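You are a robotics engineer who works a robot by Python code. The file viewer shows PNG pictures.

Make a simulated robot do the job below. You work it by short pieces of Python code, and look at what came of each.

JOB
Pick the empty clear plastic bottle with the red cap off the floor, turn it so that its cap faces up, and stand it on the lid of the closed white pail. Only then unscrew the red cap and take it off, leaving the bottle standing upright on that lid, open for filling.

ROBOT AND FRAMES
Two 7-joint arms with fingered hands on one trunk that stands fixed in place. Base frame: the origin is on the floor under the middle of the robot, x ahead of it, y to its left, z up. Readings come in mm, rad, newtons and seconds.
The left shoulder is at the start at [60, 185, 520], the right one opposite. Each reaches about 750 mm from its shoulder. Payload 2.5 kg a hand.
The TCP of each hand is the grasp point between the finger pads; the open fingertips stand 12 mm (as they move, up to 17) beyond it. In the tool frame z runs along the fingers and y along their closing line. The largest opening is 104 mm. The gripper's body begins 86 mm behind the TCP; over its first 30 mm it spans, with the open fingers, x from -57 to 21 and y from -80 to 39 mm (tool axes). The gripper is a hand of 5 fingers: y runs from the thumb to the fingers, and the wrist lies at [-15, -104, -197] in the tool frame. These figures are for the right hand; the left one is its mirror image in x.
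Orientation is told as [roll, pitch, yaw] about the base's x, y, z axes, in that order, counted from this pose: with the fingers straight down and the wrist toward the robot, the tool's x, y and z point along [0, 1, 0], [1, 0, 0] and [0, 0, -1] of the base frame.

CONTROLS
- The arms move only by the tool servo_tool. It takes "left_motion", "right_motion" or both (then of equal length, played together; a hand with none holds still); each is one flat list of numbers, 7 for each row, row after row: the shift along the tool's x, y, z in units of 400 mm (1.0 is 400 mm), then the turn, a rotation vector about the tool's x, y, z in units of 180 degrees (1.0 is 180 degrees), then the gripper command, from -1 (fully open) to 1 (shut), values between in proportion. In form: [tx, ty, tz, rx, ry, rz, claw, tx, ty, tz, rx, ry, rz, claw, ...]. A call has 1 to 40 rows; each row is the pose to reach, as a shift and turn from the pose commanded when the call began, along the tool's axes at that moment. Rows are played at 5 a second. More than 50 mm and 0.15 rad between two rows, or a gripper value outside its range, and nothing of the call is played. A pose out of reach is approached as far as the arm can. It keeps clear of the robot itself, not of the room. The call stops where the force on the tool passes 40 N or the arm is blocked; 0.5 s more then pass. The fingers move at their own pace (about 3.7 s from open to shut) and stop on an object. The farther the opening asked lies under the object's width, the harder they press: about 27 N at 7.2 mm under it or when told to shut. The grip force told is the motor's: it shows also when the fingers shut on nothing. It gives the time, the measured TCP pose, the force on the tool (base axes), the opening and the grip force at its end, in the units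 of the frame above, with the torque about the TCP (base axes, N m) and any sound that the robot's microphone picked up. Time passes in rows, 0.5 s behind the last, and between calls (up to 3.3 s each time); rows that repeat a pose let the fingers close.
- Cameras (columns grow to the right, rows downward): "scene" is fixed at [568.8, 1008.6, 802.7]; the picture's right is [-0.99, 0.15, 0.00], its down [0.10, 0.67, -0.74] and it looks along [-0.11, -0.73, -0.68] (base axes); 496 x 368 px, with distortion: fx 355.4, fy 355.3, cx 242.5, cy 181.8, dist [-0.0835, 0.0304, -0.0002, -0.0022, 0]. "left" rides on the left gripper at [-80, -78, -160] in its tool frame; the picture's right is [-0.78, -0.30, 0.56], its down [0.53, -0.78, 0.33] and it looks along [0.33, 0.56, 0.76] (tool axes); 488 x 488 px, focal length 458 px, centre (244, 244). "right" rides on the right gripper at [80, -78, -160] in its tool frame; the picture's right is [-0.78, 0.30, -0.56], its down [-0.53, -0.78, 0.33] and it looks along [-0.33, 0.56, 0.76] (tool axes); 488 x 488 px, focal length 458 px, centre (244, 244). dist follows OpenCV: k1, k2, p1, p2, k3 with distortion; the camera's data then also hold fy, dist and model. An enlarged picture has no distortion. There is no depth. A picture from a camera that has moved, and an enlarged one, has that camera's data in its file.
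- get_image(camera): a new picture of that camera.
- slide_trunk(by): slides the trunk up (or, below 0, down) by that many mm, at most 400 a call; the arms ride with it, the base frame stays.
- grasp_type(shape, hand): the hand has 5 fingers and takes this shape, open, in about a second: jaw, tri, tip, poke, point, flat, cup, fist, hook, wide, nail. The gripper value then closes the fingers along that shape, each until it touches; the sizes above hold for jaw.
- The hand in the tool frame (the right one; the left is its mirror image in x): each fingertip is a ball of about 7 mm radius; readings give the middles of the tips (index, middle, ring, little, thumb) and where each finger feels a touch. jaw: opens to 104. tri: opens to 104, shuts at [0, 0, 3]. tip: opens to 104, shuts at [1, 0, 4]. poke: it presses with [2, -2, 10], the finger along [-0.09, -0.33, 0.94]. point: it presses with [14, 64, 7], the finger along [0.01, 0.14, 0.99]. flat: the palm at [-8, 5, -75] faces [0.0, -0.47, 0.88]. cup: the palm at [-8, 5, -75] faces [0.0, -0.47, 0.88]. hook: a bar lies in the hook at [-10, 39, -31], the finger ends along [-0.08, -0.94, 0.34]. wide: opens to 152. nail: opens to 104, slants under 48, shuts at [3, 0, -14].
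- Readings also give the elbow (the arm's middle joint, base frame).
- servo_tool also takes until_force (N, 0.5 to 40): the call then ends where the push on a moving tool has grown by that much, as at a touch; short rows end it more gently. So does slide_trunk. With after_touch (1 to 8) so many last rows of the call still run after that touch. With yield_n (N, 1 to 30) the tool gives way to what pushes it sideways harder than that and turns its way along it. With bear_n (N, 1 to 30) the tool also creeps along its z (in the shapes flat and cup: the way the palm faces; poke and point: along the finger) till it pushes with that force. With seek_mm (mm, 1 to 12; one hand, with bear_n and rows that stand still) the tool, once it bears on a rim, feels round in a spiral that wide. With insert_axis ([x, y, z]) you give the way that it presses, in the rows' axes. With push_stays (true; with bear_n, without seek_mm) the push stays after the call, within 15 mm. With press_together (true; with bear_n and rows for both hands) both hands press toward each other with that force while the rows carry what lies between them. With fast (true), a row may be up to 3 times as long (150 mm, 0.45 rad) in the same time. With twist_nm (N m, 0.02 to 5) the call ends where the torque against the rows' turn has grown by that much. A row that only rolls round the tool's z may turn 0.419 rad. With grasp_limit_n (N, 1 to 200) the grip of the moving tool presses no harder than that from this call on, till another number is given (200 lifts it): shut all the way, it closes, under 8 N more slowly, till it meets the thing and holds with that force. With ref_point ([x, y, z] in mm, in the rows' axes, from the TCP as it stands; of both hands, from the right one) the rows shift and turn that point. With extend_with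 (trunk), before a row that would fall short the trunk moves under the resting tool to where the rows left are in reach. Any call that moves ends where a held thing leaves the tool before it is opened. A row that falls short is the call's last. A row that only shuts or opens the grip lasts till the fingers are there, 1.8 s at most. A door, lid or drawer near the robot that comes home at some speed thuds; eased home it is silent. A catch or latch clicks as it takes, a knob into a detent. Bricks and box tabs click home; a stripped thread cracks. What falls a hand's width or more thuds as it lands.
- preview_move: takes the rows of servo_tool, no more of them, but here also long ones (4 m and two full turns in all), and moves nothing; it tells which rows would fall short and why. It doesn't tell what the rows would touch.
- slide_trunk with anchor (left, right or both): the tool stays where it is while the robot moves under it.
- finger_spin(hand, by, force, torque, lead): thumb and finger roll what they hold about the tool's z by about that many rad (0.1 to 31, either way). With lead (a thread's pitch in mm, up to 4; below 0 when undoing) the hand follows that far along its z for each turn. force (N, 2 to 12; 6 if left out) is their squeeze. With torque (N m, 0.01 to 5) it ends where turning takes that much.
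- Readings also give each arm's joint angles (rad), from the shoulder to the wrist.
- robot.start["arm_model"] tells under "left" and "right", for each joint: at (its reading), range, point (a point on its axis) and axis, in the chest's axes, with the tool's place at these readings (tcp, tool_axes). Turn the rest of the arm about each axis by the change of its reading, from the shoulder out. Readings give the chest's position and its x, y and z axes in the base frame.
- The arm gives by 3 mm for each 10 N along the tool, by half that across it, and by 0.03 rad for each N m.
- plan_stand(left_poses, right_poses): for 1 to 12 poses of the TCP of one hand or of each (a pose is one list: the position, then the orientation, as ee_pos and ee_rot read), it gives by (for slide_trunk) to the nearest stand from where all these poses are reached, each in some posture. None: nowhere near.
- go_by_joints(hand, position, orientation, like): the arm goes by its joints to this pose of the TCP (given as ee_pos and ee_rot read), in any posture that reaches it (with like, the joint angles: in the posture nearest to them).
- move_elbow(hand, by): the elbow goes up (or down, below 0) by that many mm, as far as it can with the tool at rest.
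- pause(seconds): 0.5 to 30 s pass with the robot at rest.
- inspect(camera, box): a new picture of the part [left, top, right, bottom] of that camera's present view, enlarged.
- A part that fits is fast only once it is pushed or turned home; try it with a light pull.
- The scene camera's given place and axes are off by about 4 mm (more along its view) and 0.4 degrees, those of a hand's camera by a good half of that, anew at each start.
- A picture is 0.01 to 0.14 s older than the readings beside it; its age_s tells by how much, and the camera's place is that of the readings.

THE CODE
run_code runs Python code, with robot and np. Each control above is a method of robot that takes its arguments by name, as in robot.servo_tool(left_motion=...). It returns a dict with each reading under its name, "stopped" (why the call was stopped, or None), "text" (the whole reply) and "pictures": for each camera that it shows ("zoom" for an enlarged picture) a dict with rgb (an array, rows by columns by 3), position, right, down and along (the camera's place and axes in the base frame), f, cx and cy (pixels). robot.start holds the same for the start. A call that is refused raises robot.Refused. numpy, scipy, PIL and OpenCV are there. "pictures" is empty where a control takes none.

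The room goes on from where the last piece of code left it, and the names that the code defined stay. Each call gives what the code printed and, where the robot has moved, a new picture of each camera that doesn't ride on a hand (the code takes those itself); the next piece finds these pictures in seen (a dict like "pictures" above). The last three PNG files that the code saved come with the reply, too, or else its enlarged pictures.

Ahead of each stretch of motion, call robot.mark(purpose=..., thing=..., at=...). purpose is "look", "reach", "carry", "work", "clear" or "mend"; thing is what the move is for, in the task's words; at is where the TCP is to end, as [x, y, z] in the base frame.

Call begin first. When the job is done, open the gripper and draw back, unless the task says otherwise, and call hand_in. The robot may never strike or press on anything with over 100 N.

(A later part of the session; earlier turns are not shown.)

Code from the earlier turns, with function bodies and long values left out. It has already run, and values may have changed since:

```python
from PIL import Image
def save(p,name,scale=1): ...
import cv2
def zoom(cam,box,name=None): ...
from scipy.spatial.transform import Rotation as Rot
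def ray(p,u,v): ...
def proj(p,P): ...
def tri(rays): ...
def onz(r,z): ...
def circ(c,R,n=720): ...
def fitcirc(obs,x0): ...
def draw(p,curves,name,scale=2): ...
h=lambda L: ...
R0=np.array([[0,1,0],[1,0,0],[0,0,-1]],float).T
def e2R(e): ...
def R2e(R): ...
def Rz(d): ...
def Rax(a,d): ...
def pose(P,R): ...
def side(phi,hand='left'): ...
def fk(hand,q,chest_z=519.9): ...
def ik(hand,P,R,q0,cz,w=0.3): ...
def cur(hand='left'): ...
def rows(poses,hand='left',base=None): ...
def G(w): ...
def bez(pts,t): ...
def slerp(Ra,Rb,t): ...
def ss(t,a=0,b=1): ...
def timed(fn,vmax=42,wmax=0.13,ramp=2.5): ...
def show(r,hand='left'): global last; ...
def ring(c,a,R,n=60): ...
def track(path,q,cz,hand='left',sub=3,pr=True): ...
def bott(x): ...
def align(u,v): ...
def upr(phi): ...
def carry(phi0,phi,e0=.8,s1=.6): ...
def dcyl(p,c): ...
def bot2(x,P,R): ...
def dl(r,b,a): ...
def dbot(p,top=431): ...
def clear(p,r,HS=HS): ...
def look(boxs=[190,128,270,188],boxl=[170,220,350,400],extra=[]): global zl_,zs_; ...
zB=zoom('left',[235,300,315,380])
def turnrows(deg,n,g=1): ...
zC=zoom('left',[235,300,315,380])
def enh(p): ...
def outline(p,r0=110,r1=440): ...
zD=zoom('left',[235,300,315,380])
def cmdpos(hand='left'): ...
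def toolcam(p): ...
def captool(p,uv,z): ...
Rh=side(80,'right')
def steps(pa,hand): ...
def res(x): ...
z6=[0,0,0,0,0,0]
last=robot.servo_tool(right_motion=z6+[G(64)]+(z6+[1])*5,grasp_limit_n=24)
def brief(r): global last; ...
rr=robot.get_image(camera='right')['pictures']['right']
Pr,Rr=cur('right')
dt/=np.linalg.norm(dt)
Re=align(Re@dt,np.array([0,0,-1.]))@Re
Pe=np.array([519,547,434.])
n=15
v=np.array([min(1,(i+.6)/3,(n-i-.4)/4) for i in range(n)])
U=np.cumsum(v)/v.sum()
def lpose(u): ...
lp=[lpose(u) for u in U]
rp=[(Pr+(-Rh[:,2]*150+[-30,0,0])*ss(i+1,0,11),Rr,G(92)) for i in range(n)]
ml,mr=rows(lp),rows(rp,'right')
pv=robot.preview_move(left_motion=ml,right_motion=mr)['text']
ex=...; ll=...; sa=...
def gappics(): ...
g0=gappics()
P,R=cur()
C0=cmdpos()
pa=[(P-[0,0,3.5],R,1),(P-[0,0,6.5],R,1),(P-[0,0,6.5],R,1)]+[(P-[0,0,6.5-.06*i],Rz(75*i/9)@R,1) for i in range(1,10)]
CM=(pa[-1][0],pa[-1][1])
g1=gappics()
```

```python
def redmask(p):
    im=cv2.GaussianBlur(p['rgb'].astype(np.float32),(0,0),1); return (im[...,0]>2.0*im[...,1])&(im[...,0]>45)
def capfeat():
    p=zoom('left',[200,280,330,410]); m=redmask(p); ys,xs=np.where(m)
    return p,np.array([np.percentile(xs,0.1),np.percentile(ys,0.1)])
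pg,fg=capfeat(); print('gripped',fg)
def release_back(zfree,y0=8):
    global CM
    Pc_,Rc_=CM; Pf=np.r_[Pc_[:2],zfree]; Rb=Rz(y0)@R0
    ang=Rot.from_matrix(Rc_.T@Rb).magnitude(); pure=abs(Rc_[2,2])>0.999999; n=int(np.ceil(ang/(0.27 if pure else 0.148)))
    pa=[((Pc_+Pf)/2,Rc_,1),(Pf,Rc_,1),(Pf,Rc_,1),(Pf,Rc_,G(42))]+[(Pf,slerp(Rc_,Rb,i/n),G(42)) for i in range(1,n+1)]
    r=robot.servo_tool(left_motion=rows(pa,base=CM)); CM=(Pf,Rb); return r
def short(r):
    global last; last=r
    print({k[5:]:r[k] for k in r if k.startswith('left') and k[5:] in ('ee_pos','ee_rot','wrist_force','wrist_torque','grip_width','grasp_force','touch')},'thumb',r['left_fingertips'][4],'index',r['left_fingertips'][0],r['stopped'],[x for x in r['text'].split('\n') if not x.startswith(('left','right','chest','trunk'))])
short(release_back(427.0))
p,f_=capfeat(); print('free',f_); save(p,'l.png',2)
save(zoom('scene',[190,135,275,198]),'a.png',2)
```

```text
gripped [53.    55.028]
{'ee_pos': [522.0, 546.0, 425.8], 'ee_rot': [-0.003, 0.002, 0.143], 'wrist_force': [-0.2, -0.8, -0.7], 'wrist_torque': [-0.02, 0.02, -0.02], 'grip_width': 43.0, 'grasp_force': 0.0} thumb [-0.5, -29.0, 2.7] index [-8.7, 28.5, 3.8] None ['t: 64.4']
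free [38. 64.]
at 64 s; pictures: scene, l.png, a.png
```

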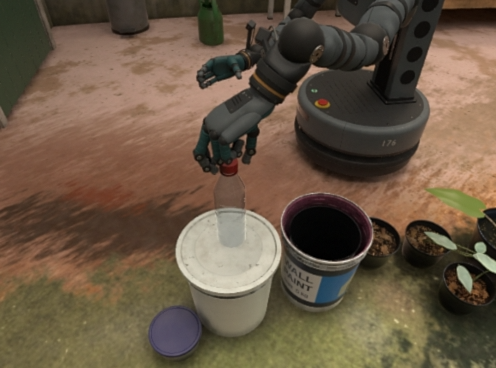

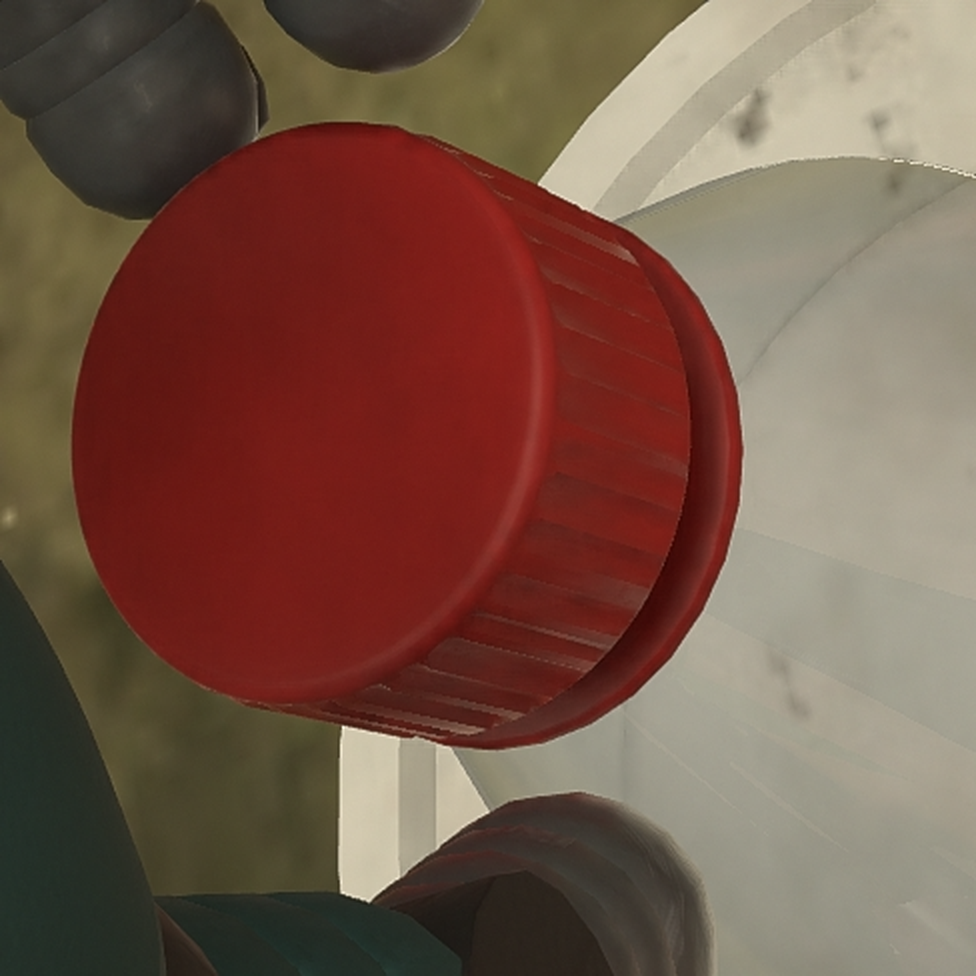

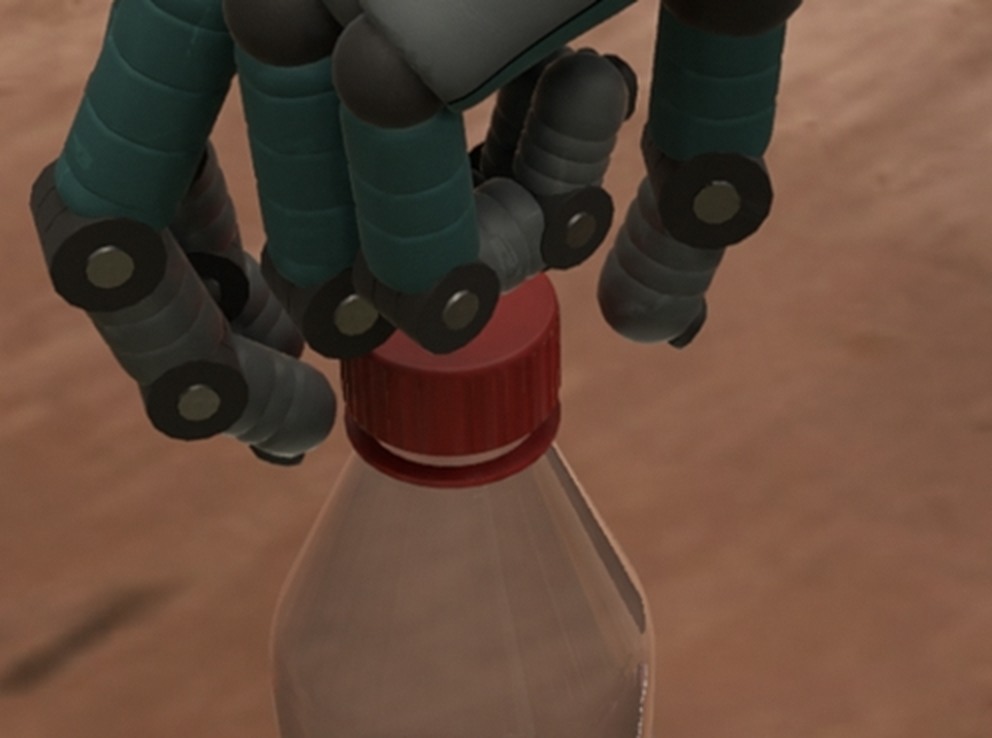

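```python
def gapval(p):
    im=p['rgb'].astype(float); g=cv2.GaussianBlur(im[...,0],(0,0),0.7); m=redmask(p)
    xr=np.array([np.where(m[v])[0].max() if m[v].any() else 0 for v in range(488)])
    v0=int(np.mean(np.where(xr>=xr.max()-3)[0])); o=outline(p,v0-25,v0+10); e=[]
    for u,v in o:
        v=int(v); a=int(u)-85; d=-np.gradient(g[v-2:v+3].mean(0))[a:int(u)-25]; k=int(np.argmax(d[2:-2]))+2; w=np.clip(d[k-2:k+3],0,None)
        e.append(u-(a+(w*np.arange(k-2,k+3)).sum()/w.sum()))
    return round(2*float(np.median(e)),1)
print([gapval(z) for z in (zB,zC,zD,g0[0],g1[0])])
def capoff(dz=0):
    p,f_=capfeat(); tc=toolcam(p); c=np.array([121,143.])
    return (onz(ray(tc,*(f_+c)),-3-dz)-onz(ray(tc,*(np.array([56,56.])+c)),-3))[:2]
def stroke(off,dz=0,deg=76):
    global CM
    P_,R_=CM; P1=P_+R_@np.r_[off,0]+[0,0,dz]
    pa=[(P1,R_,G(36)),(P1,R_,1),(P1,R_,1),(P1-[0,0,3.5],R_,1),(P1-[0,0,6.5],R_,1)]+[(P1-[0,0,6.5],Rz(deg*t)@R_,1) for t in (.1,.3,.5,.7,.9,1)]
    r=robot.servo_tool(left_motion=rows(pa,base=CM),grasp_limit_n=14); CM=(pa[-1][0],pa[-1][1]); return r
off=capoff(1.2); print(off)
robot.mark(purpose='work',thing='red cap',at=[521.,546.,428.])
short(stroke(off,1.0)); g2=gappics(); print('gap',gapval(g2[0]),CM[0])
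Image.fromarray(np.hstack([enh(g1[0]),enh(g2[0])])).resize((1952,976),Image.BICUBIC).save('b.png')
```

```text
[73.3, 75.1, 72.3, 78.2, 85.6]
[ 1.801 -0.288]
{'ee_pos': [522.2, 549.6, 425.8], 'ee_rot': [-0.006, -0.006, 1.468], 'wrist_force': [0.3, 0.3, 7.2], 'wrist_torque': [0.02, 0.02, -0.02], 'grip_width': 23.0, 'grasp_force': 14.0, 'touch': [[-6.5, 13.8, 4.5], [5.6, 13.2, 3.1], None, None, [-1.4, -15.3, 2.0]]} thumb [-0.9, -19.9, 2.2] index [-8.6, 17.6, 4.0] None ['t: 68.0']
gap 86.8 [520.865 547.943 421.5  ]
at 68 s; pictures: scene, b.png
```

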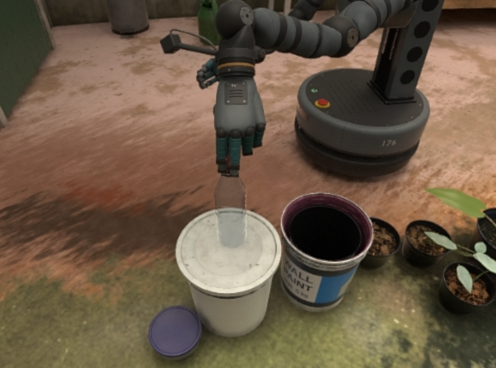

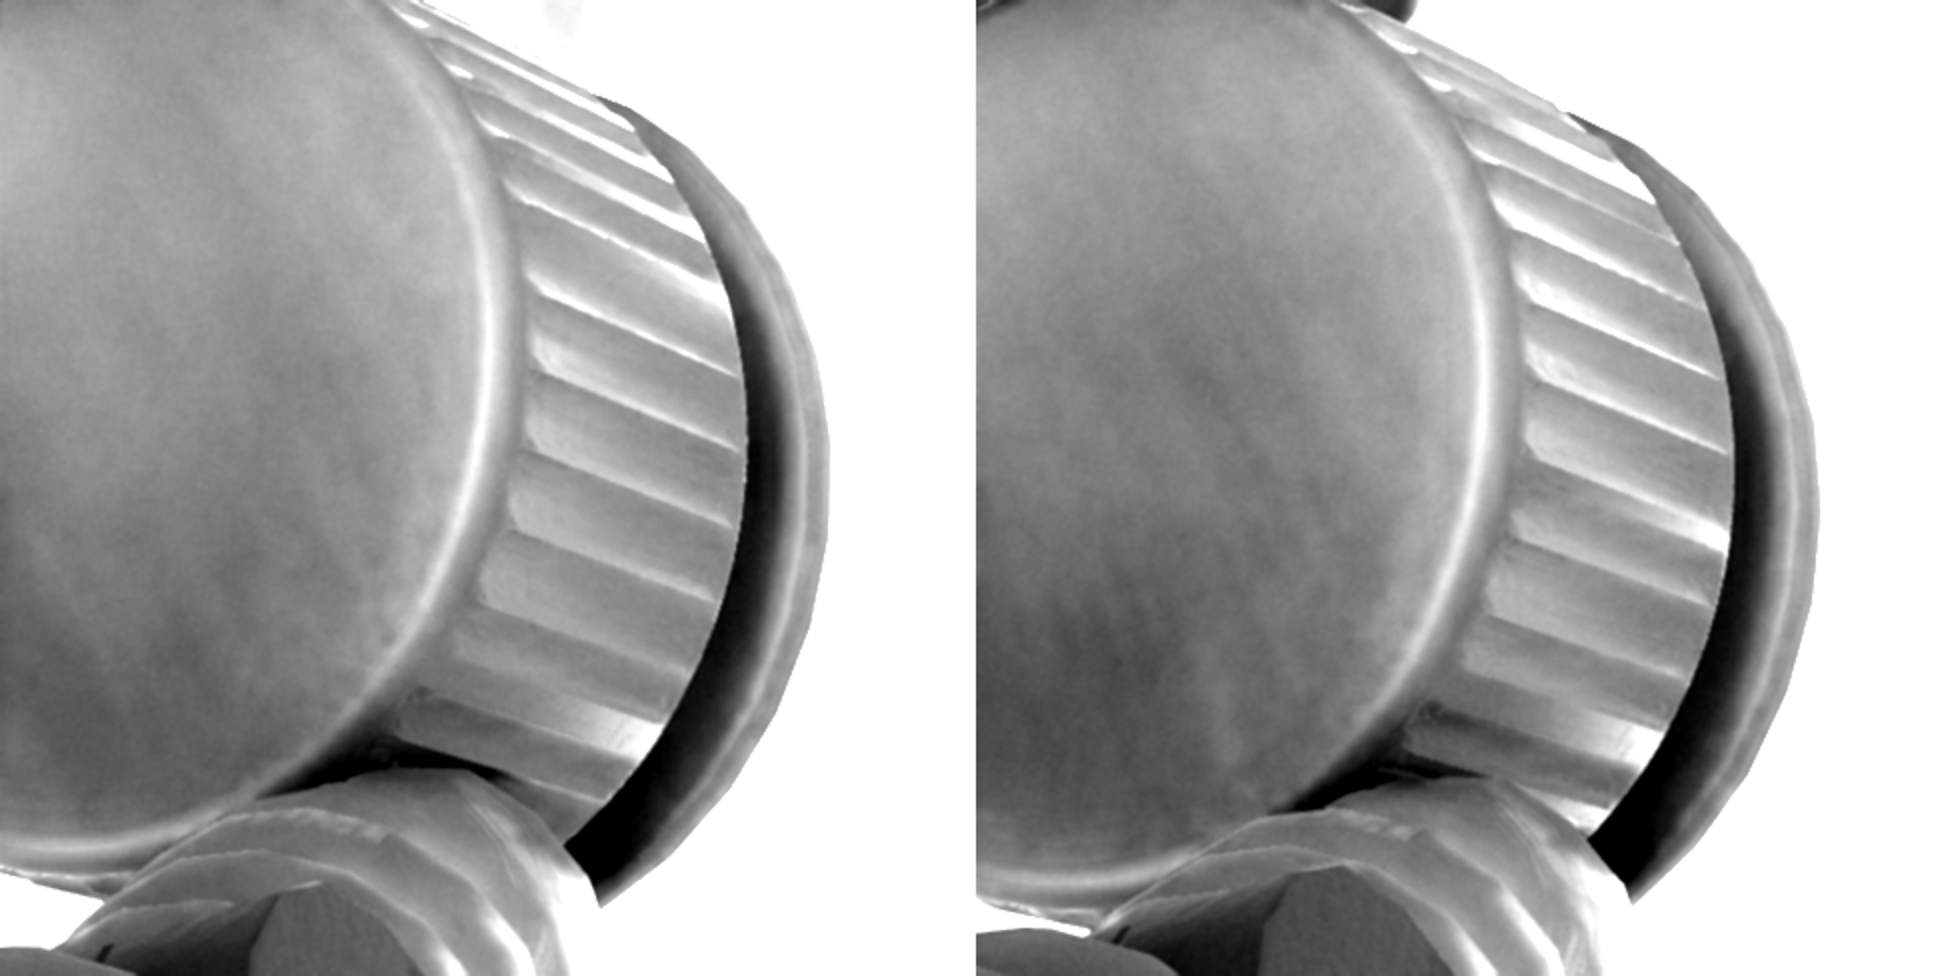

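```python
rr=robot.get_image(camera='right')['pictures']['right']
u,v=proj(rr,[521,548,415])[0]; print(u,v); BOXR=[int(u-40),int(v-40),int(u+40),int(v+40)]
save(zoom('right',BOXR),'r.png',2)
u,v=proj(rr,[521,548,330])[0]; BOXR2=[max(0,int(u-100)),int(v-100),max(0,int(u-100))+200,int(v+100)]; zr2=zoom('right',BOXR2); save(zr2,'b.png',2)
zs10=zoom('scene',[170,140,300,256]); save(zs10,'a.png',2)
```

```text
-54.78489862811631 429.4071539656826
Traceback (most recent call last):
  File "code51", line 4, in <module>
    save(zoom('right',BOXR),'r.png',2)
         ~~~~^^^^^^^^^^^^^^
  File "code2", line 4, in zoom
    p=robot.inspect(camera=cam,box=box)['pictures']['zoom']
      ~~~~~~~~~~~~~^^^^^^^^^^^^^^^^^^^^
Refused: -94 is not a number from 0 to 488
at 68 s; pictures: none, as the robot has not moved
```

```python
zs10=zoom('scene',[170,140,300,256])
P_,R_=CM
pa=[(P_+[0,0,d],R_,1) for d in (3,6,8,10,12)]
robot.mark(purpose='work',thing='red cap',at=[521.,548.,433.])
short(robot.servo_tool(left_motion=rows(pa,base=CM))); CM=(pa[-1][0],pa[-1][1])
zs11=zoom('scene',[170,140,300,256])
Image.fromarray(np.hstack([zs10['rgb'][:,130:350],zs11['rgb'][:,130:350]])).resize((1320,1107),Image.BICUBIC).save('a.png')
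p,f_=capfeat(); save(p,'l.png',2)
```

```text
{'ee_pos': [520.4, 548.5, 433.4], 'ee_rot': [0.0, -0.003, 1.469], 'wrist_force': [-0.1, -0.2, -0.4], 'wrist_torque': [0.0, 0.0, -0.03], 'grip_width': 23.0, 'grasp_force': 14.3, 'touch': [[-7.5, 14.1, 4.1], [6.9, 14.2, 2.5], None, None, [-1.3, -14.4, 2.9]]} thumb [-0.9, -19.9, 2.2] index [-8.2, 18.8, 3.9] None ['t: 69.5']
at 69 s; pictures: scene, a.png, l.png
```

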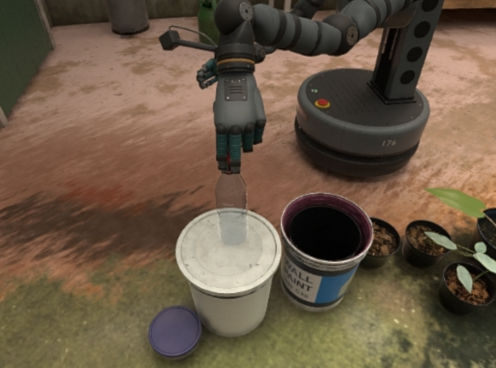

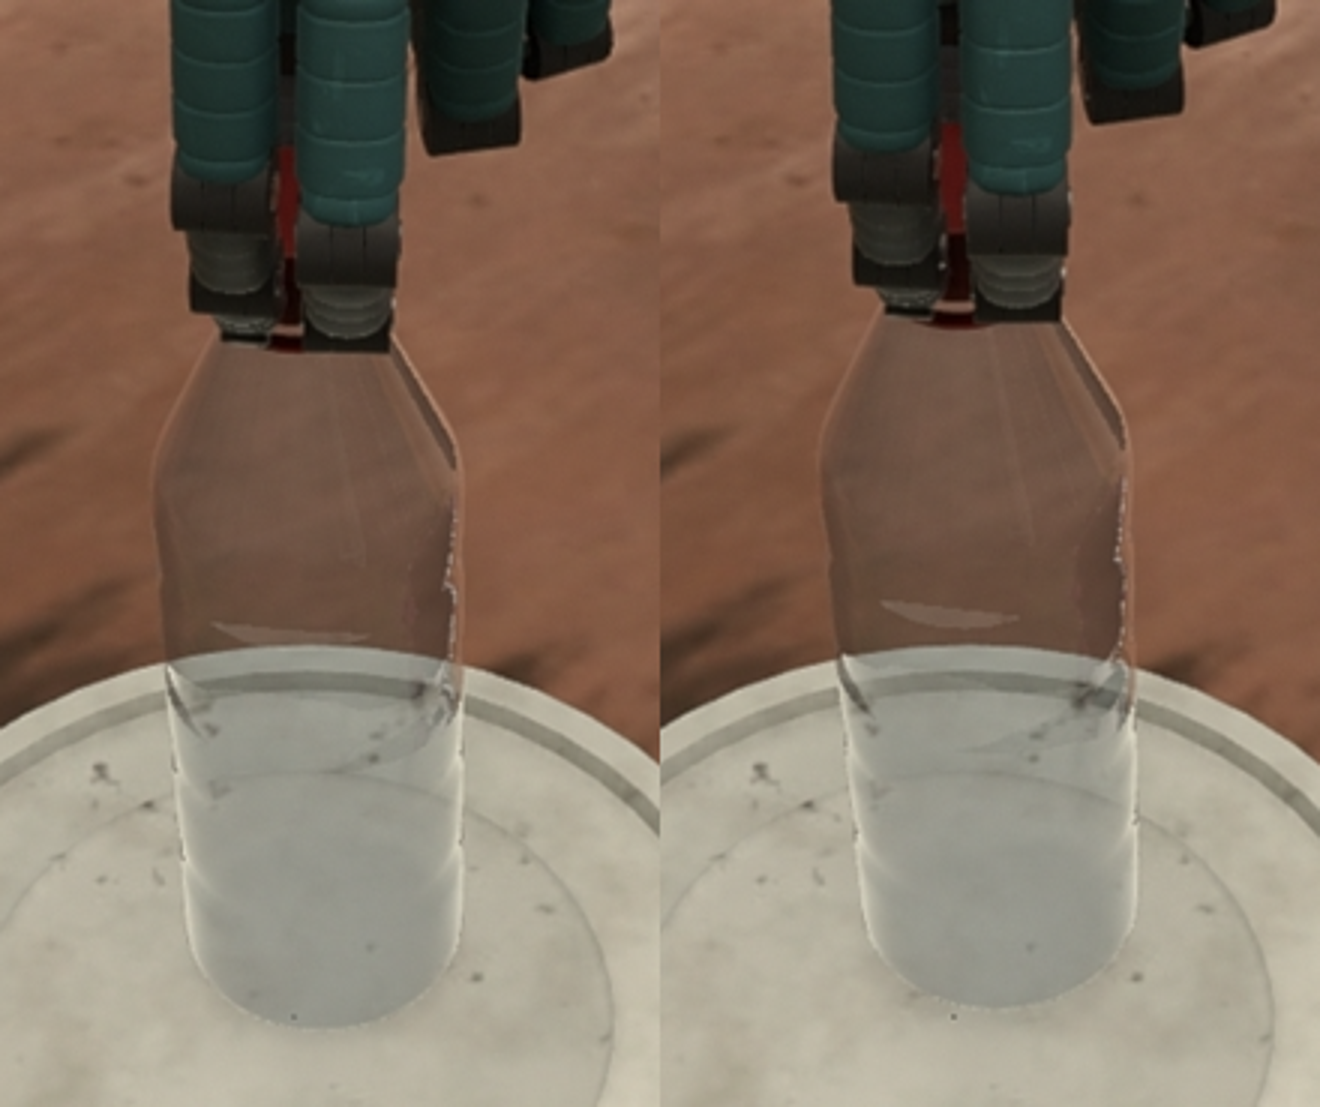

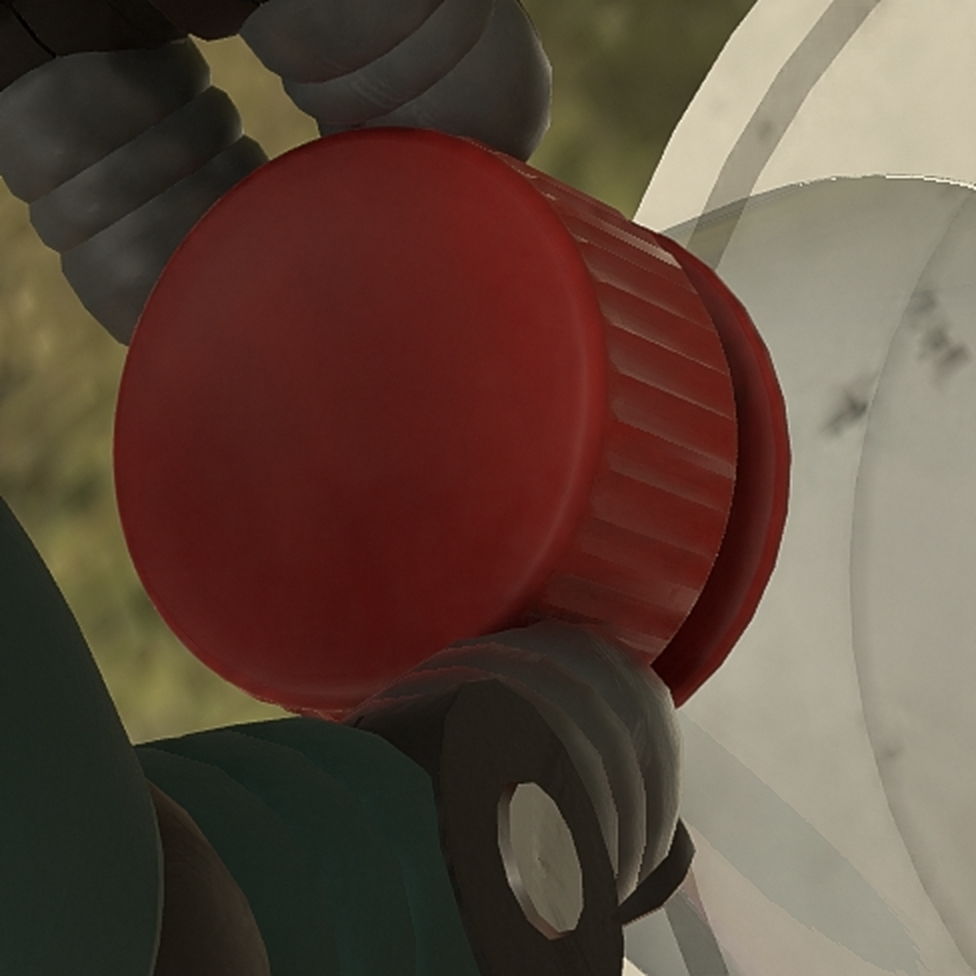

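```python
robot.mark(purpose='work',thing='red cap',at=[521.,548.,427.])
short(release_back(427.0))
off=capoff(1.0); print(off); g3=gappics(); print('gap free',gapval(g3[0]))
def stroke(off,dz=0,deg=76,push=10):
    global CM
    P_,R_=CM; P1=P_+R_@np.r_[off,0]+[0,0,dz]
    pa=[(P1,R_,G(36)),(P1,R_,1),(P1,R_,1),(P1-[0,0,push/2],R_,1),(P1-[0,0,push],R_,1)]+[(P1-[0,0,push],Rz(deg*i/9)@R_,1) for i in range(1,10)]
    r=robot.servo_tool(left_motion=rows(pa,base=CM),grasp_limit_n=15); CM=(pa[-1][0],pa[-1][1]); return r
if np.linalg.norm(off)<4.5:
    short(stroke(off,1.5)); g4=gappics(); print('gap',gapval(g4[0]),CM[0])
    Image.fromarray(np.hstack([enh(g3[0]),enh(g4[0])])).resize((1952,976),Image.BICUBIC).save('b.png')
Image.fromarray(np.hstack([g0[1]['rgb'],g3[1]['rgb']])).resize((1984,738),Image.BICUBIC).save('a.png')
```

```text
{'ee_pos': [521.6, 548.3, 427.4], 'ee_rot': [0.002, -0.008, 0.138], 'wrist_force': [0.0, 1.0, -0.2], 'wrist_torque': [-0.01, 0.0, 0.03], 'grip_width': 41.7, 'grasp_force': 0.1} thumb [0.8, -28.7, 3.1] index [-8.6, 28.3, 4.1] None ['t: 72.9']
[ 1.398 -5.46 ]
gap free 89.2
at 73 s; pictures: scene, a.png
```

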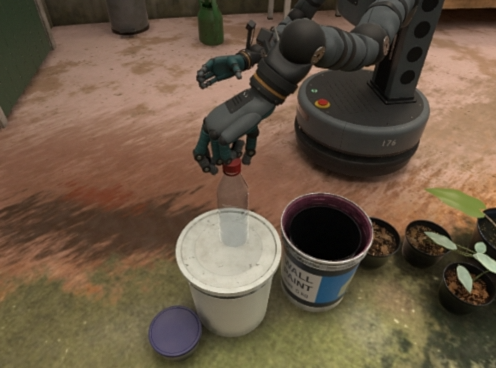

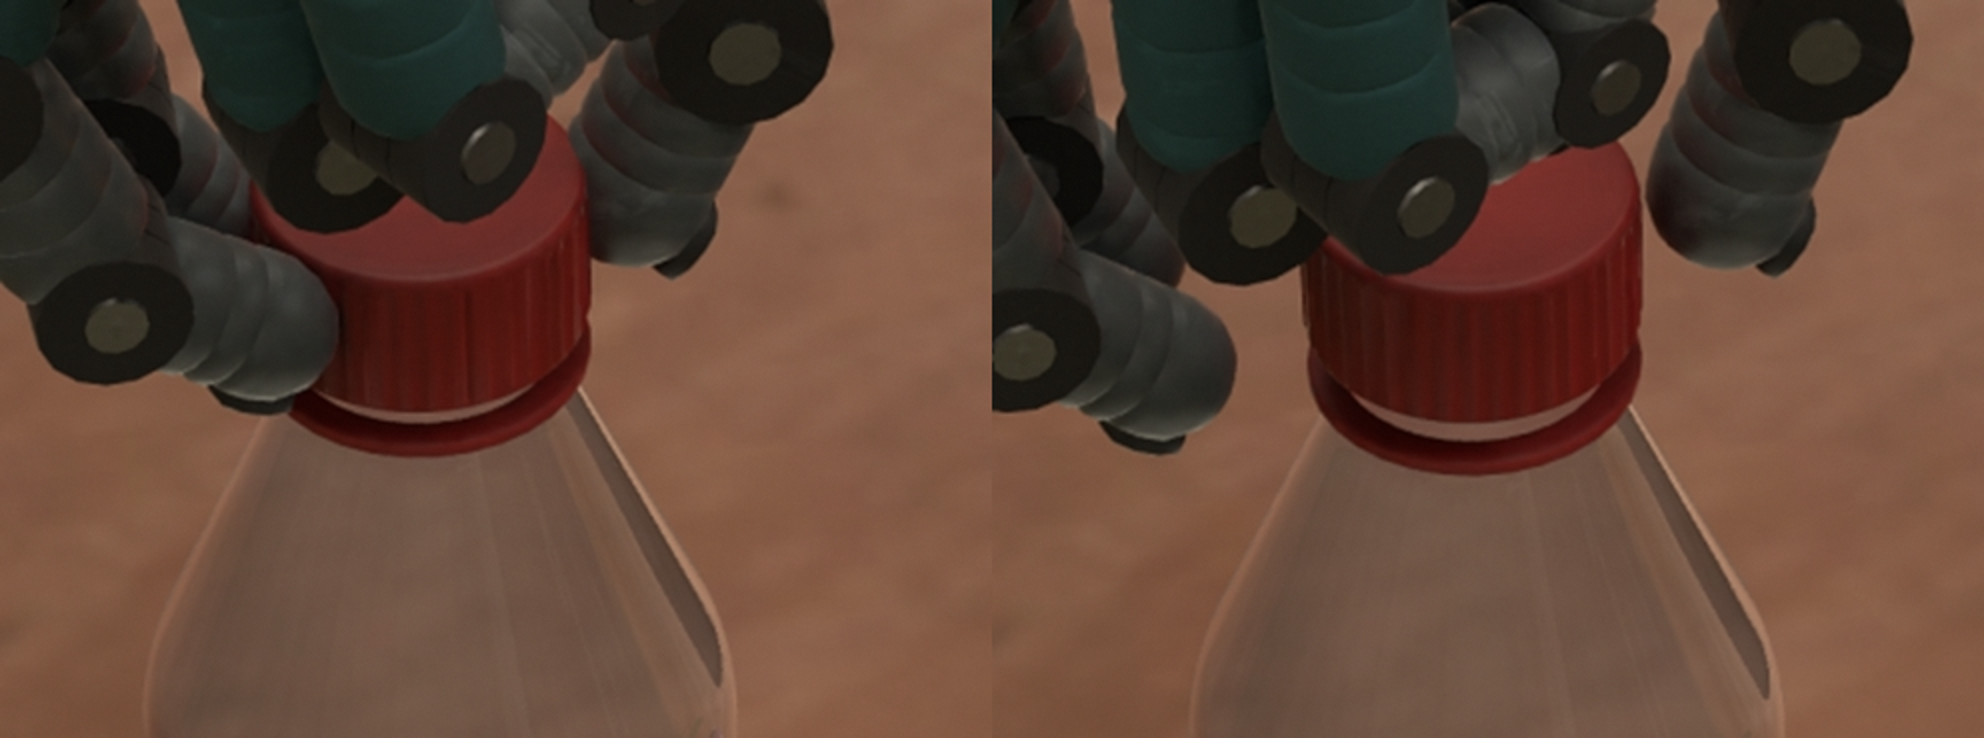

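```python
def stroke(off,dz=0,deg=76,push=10):
    global CM
    P_,R_=CM; P1=P_+R_@np.r_[off,0]+[0,0,dz]
    pa=[(P1,R_,G(38)),(P1,R_,G(38)),(P1,R_,1),(P1,R_,1),(P1-[0,0,push/2],R_,1),(P1-[0,0,push],R_,1)]+[(P1-[0,0,push],Rz(deg*i/9)@R_,1) for i in range(1,10)]
    r=robot.servo_tool(left_motion=rows(pa,base=CM),grasp_limit_n=15); CM=(pa[-1][0],pa[-1][1]); return r
short(stroke(np.array([1.2,-5.0]),1.5)); g4=gappics(); print('gap',gapval(g4[0]),CM[0])
Image.fromarray(np.hstack([enh(g3[0]),enh(g4[0])])).resize((1952,976),Image.BICUBIC).save('b.png')
save(zoom('scene',[170,140,300,256]),'a.png',2)
```

```text
{'ee_pos': [517.7, 549.0, 427.0], 'ee_rot': [-0.015, -0.008, 1.465], 'wrist_force': [1.2, -0.4, 11.8], 'wrist_torque': [0.01, -0.03, -0.05], 'grip_width': 24.2, 'grasp_force': 15.4, 'touch': [[-7.4, 14.2, 4.3], [6.9, 15.1, 3.1], None, None, [-0.4, -14.9, 3.5]]} thumb [1.2, -19.4, 3.5] index [-8.8, 17.9, 4.7] None ['t: 77.1']
gap 98.2 [515.746 548.436 418.5  ]
at 77 s; pictures: scene, b.png, a.png
```

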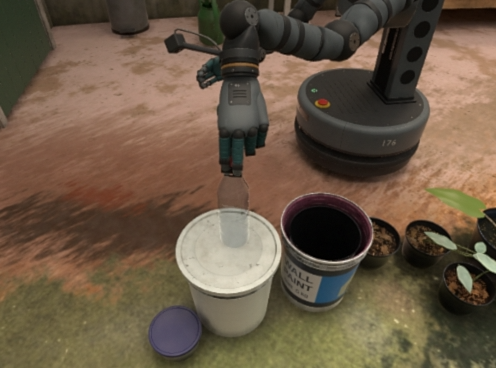

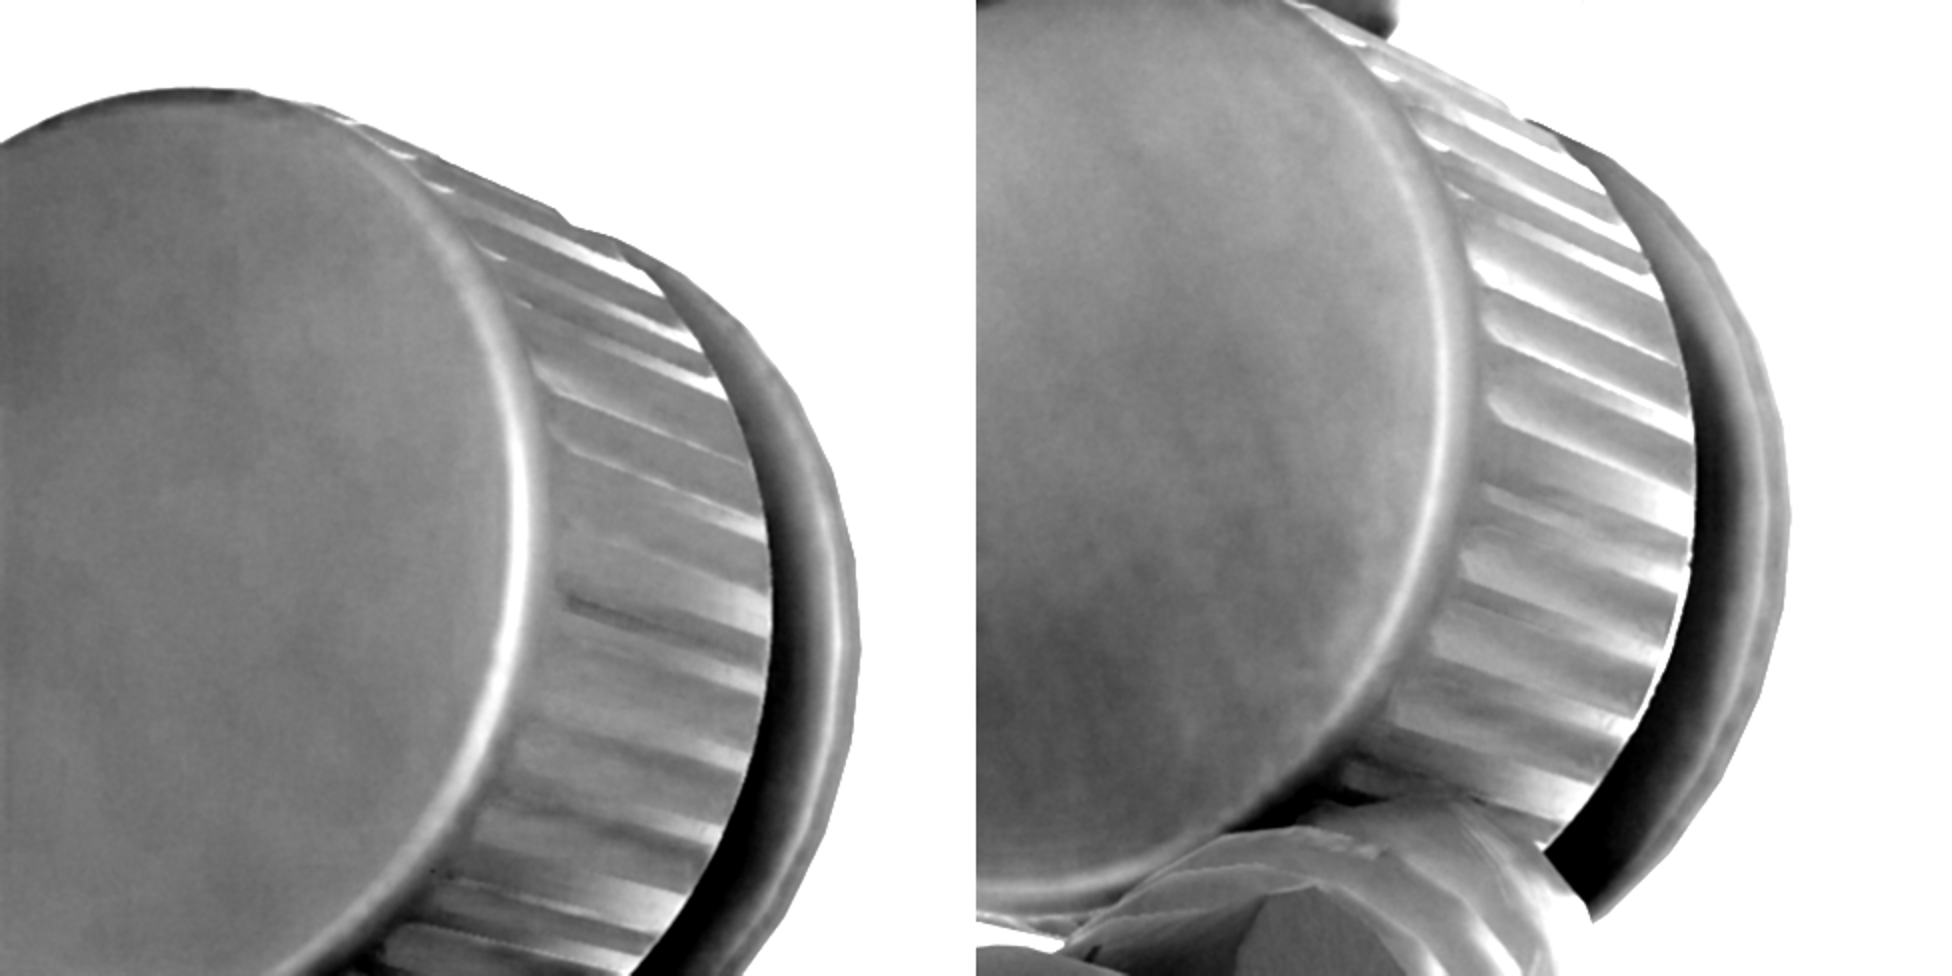

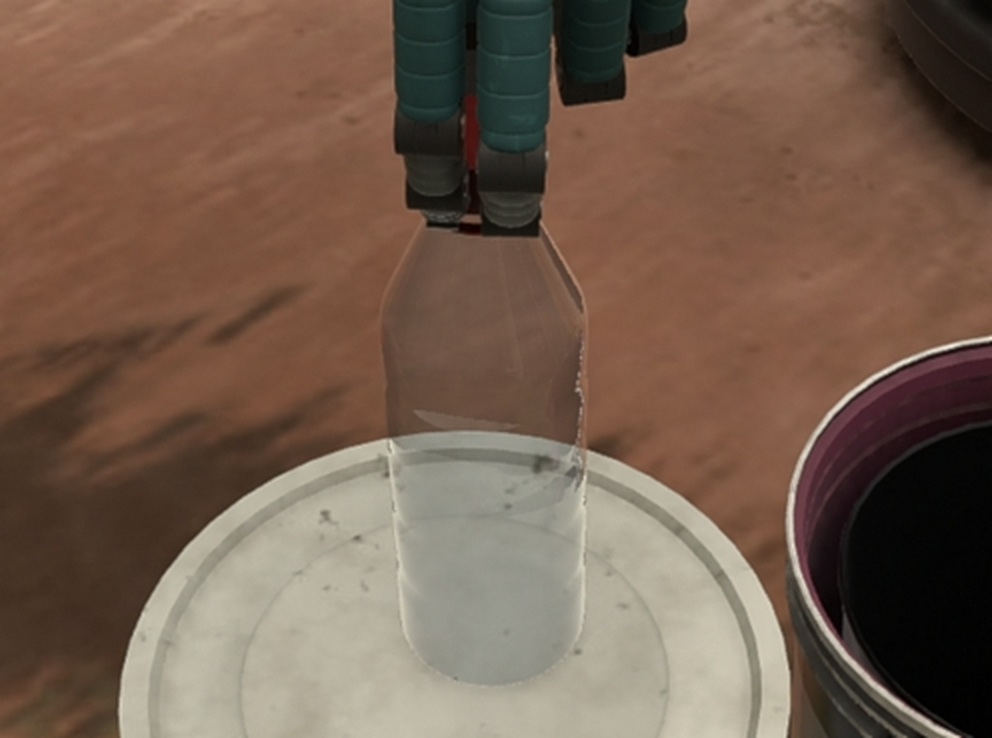

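```python
def cycle(push=9):
    zf=last['left_ee_pos'][2]+0.8
    short(release_back(zf))
    off=capoff(1.0); ga=gappics(); print('off',off,'gap free',gapval(ga[0]))
    if np.linalg.norm(off)>5.5 or last['stopped']: return ga,None
    short(stroke(off,1.0,push=push)); gb=gappics(); print('gap',gapval(gb[0]),CM[0])
    Image.fromarray(np.hstack([enh(ga[0]),enh(gb[0])])).resize((1464,732),Image.BICUBIC).save('b.png')
    Image.fromarray(np.hstack([ga[1]['rgb'][:369],zoom('scene',[170,140,300,256])['rgb'][:369]])).resize((1984,738),Image.BICUBIC).save('a.png')
    return ga,gb
ga,gb=cycle()
```

```text
{'ee_pos': [516.5, 548.9, 427.6], 'ee_rot': [-0.003, -0.003, 0.136], 'wrist_force': [0.0, -0.5, 0.2], 'wrist_torque': [0.0, -0.01, 0.02], 'grip_width': 42.6, 'grasp_force': 0.1} thumb [-1.3, -29.1, 3.5] index [-9.0, 27.9, 4.3] None ['t: 80.2']
off [ 0.345 -2.   ] gap free 97.4
{'ee_pos': [515.2, 550.1, 426.8], 'ee_rot': [-0.012, -0.01, 1.468], 'wrist_force': [0.4, -0.4, 9.7], 'wrist_torque': [0.04, -0.03, -0.03], 'grip_width': 27.2, 'grasp_force': 14.8, 'touch': [[-7.3, 14.5, 2.6], [5.8, 14.6, 3.0], None, None, [0.7, -13.1, 2.5]]} thumb [-0.5, -19.1, 2.3] index [-9.7, 19.0, 3.0] None ['t: 84.4']
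gap 99.0 [513.718 548.499 419.8  ]
at 84 s; pictures: scene, b.png, a.png
```

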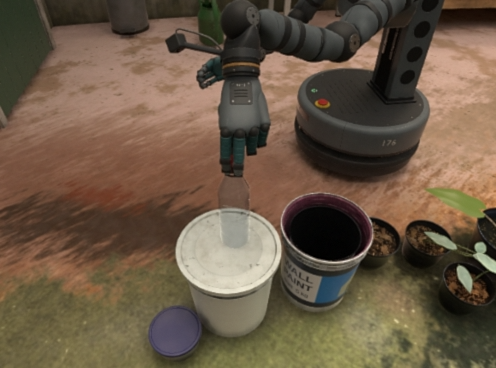

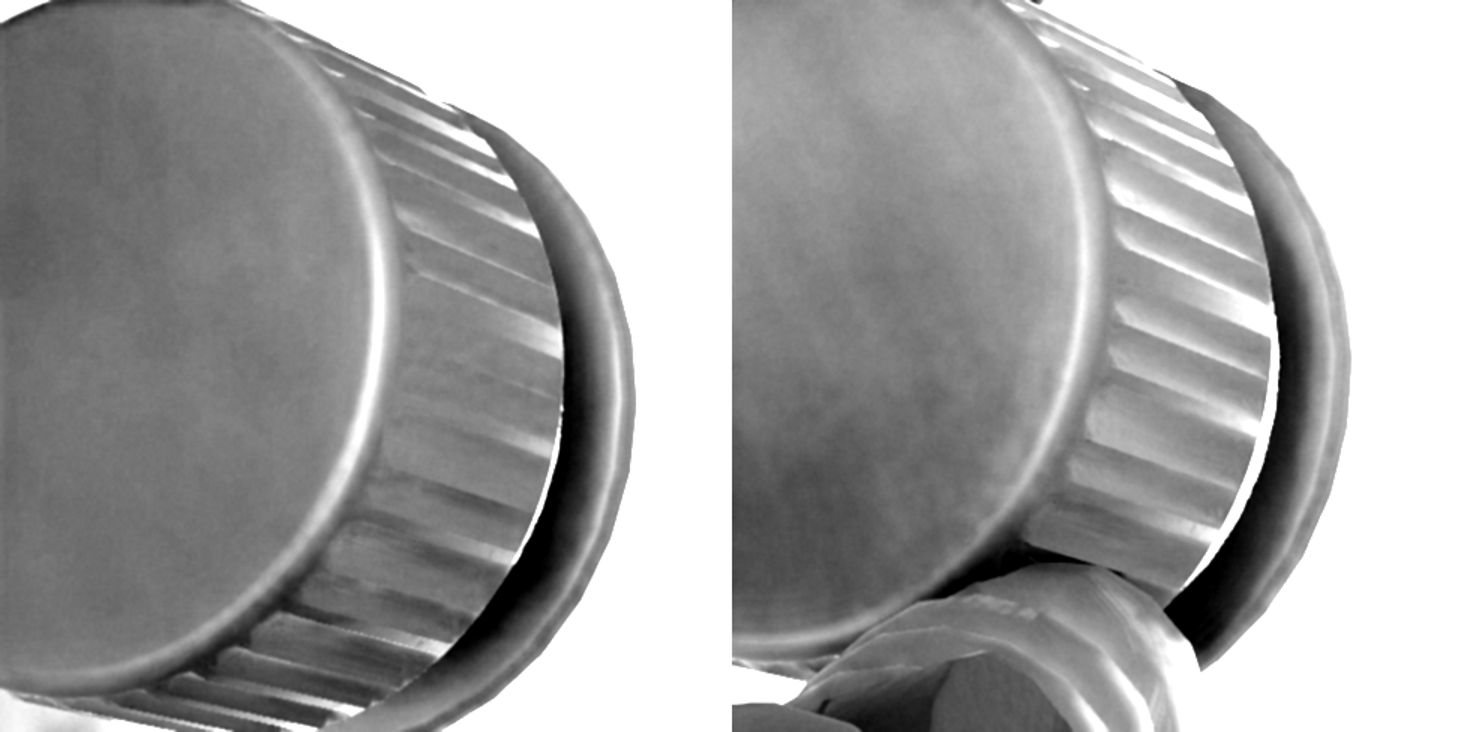

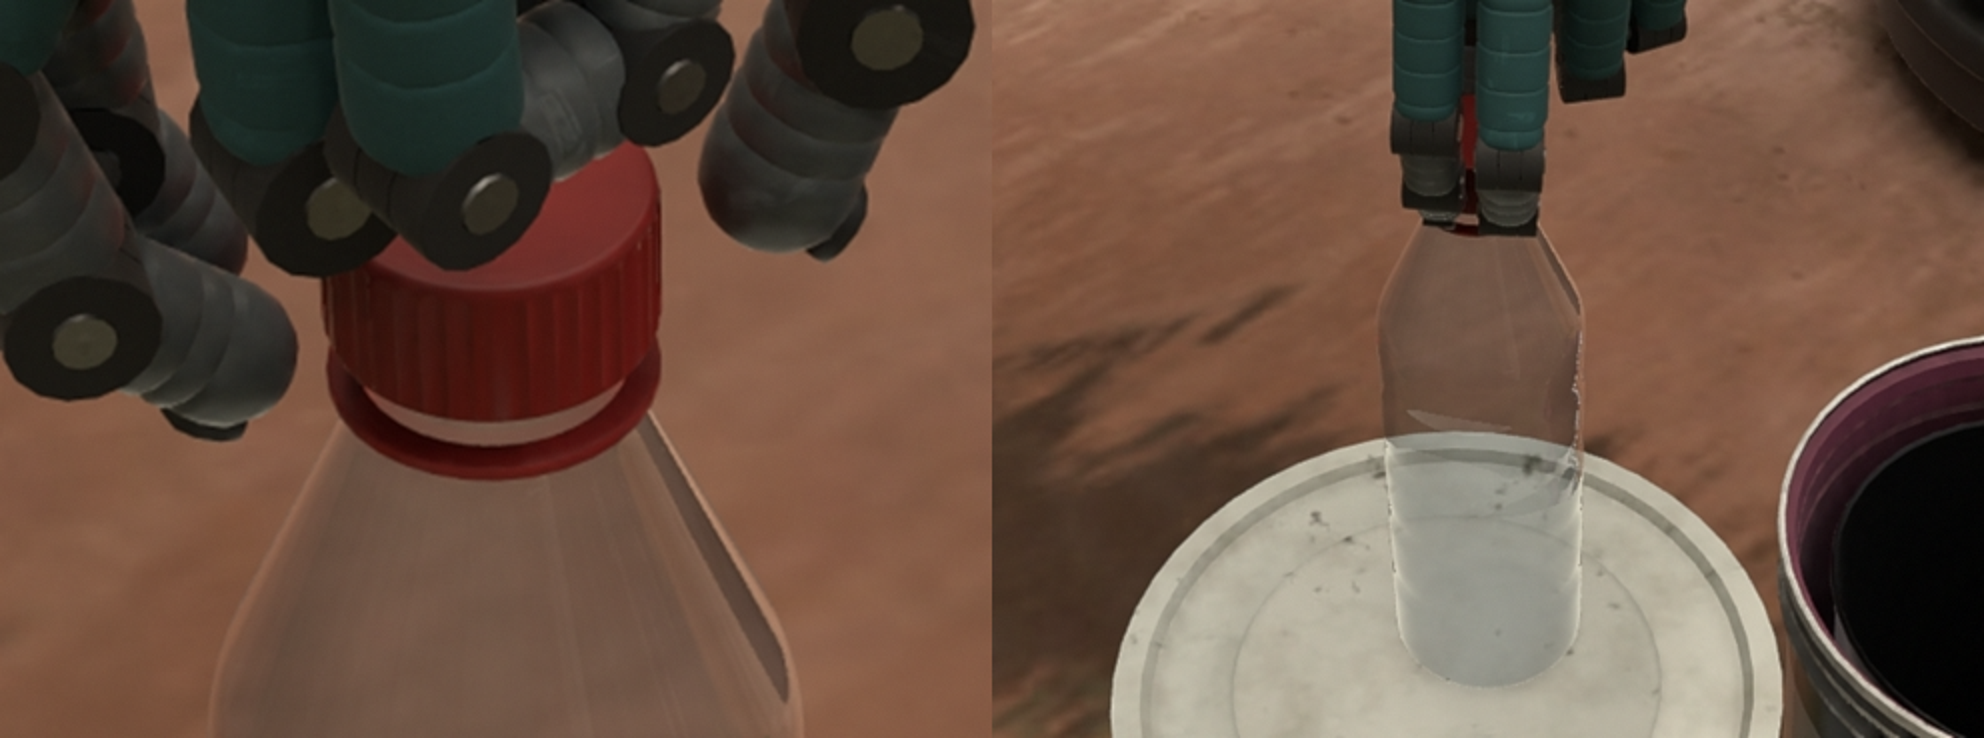

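```python
def gapval(p):
    im=p['rgb'].astype(float); m=redmask(p)
    xr=np.array([np.where(m[v])[0].max() if m[v].any() else 0 for v in range(488)])
    v0=int(np.mean(np.where(xr>=xr.max()-3)[0])); o=outline(p,v0,v0+35); e=[]
    for u,v in o:
        v=int(v); a=int(u)-110; g=im[v-1:v+2,a:int(u)-30].mean(0); r_=g[:,1]/(g[:,0]+1)
        k=np.where(r_>0.6)[0]
        if len(k): e.append(u-(a+k[0]-.5))
    return round(2*float(np.median(e)),1) if e else None
print([gapval(z[0]) for z in (g4,ga,gb)])
ga,gb=cycle(10)
```

```text
[103.0, 102.7, 111.3]
{'ee_pos': [514.3, 548.4, 428.4], 'ee_rot': [-0.004, -0.003, 0.141], 'wrist_force': [-0.5, 0.0, 0.2], 'wrist_torque': [0.0, 0.0, 0.01], 'grip_width': 42.7, 'grasp_force': 0.1} thumb [0.4, -29.0, 2.8] index [-8.8, 27.9, 4.9] None ['t: 87.4']
off [ 3.049 -0.579] gap free 113.1
{'ee_pos': [514.2, 551.7, 427.7], 'ee_rot': [-0.014, -0.013, 1.468], 'wrist_force': [0.1, -0.1, 12.2], 'wrist_torque': [0.04, -0.03, -0.03], 'grip_width': 23.6, 'grasp_force': 15.2, 'touch': [[-6.9, 13.6, 3.9], [6.7, 14.6, 3.4], None, None, [0.1, -15.4, 2.8]]} thumb [-0.3, -20.3, 2.9] index [-9.2, 17.5, 4.2] None ['t: 91.7']
gap 125.7 [512.719 551.438 418.6  ]
at 92 s; pictures: scene, b.png, a.png
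```

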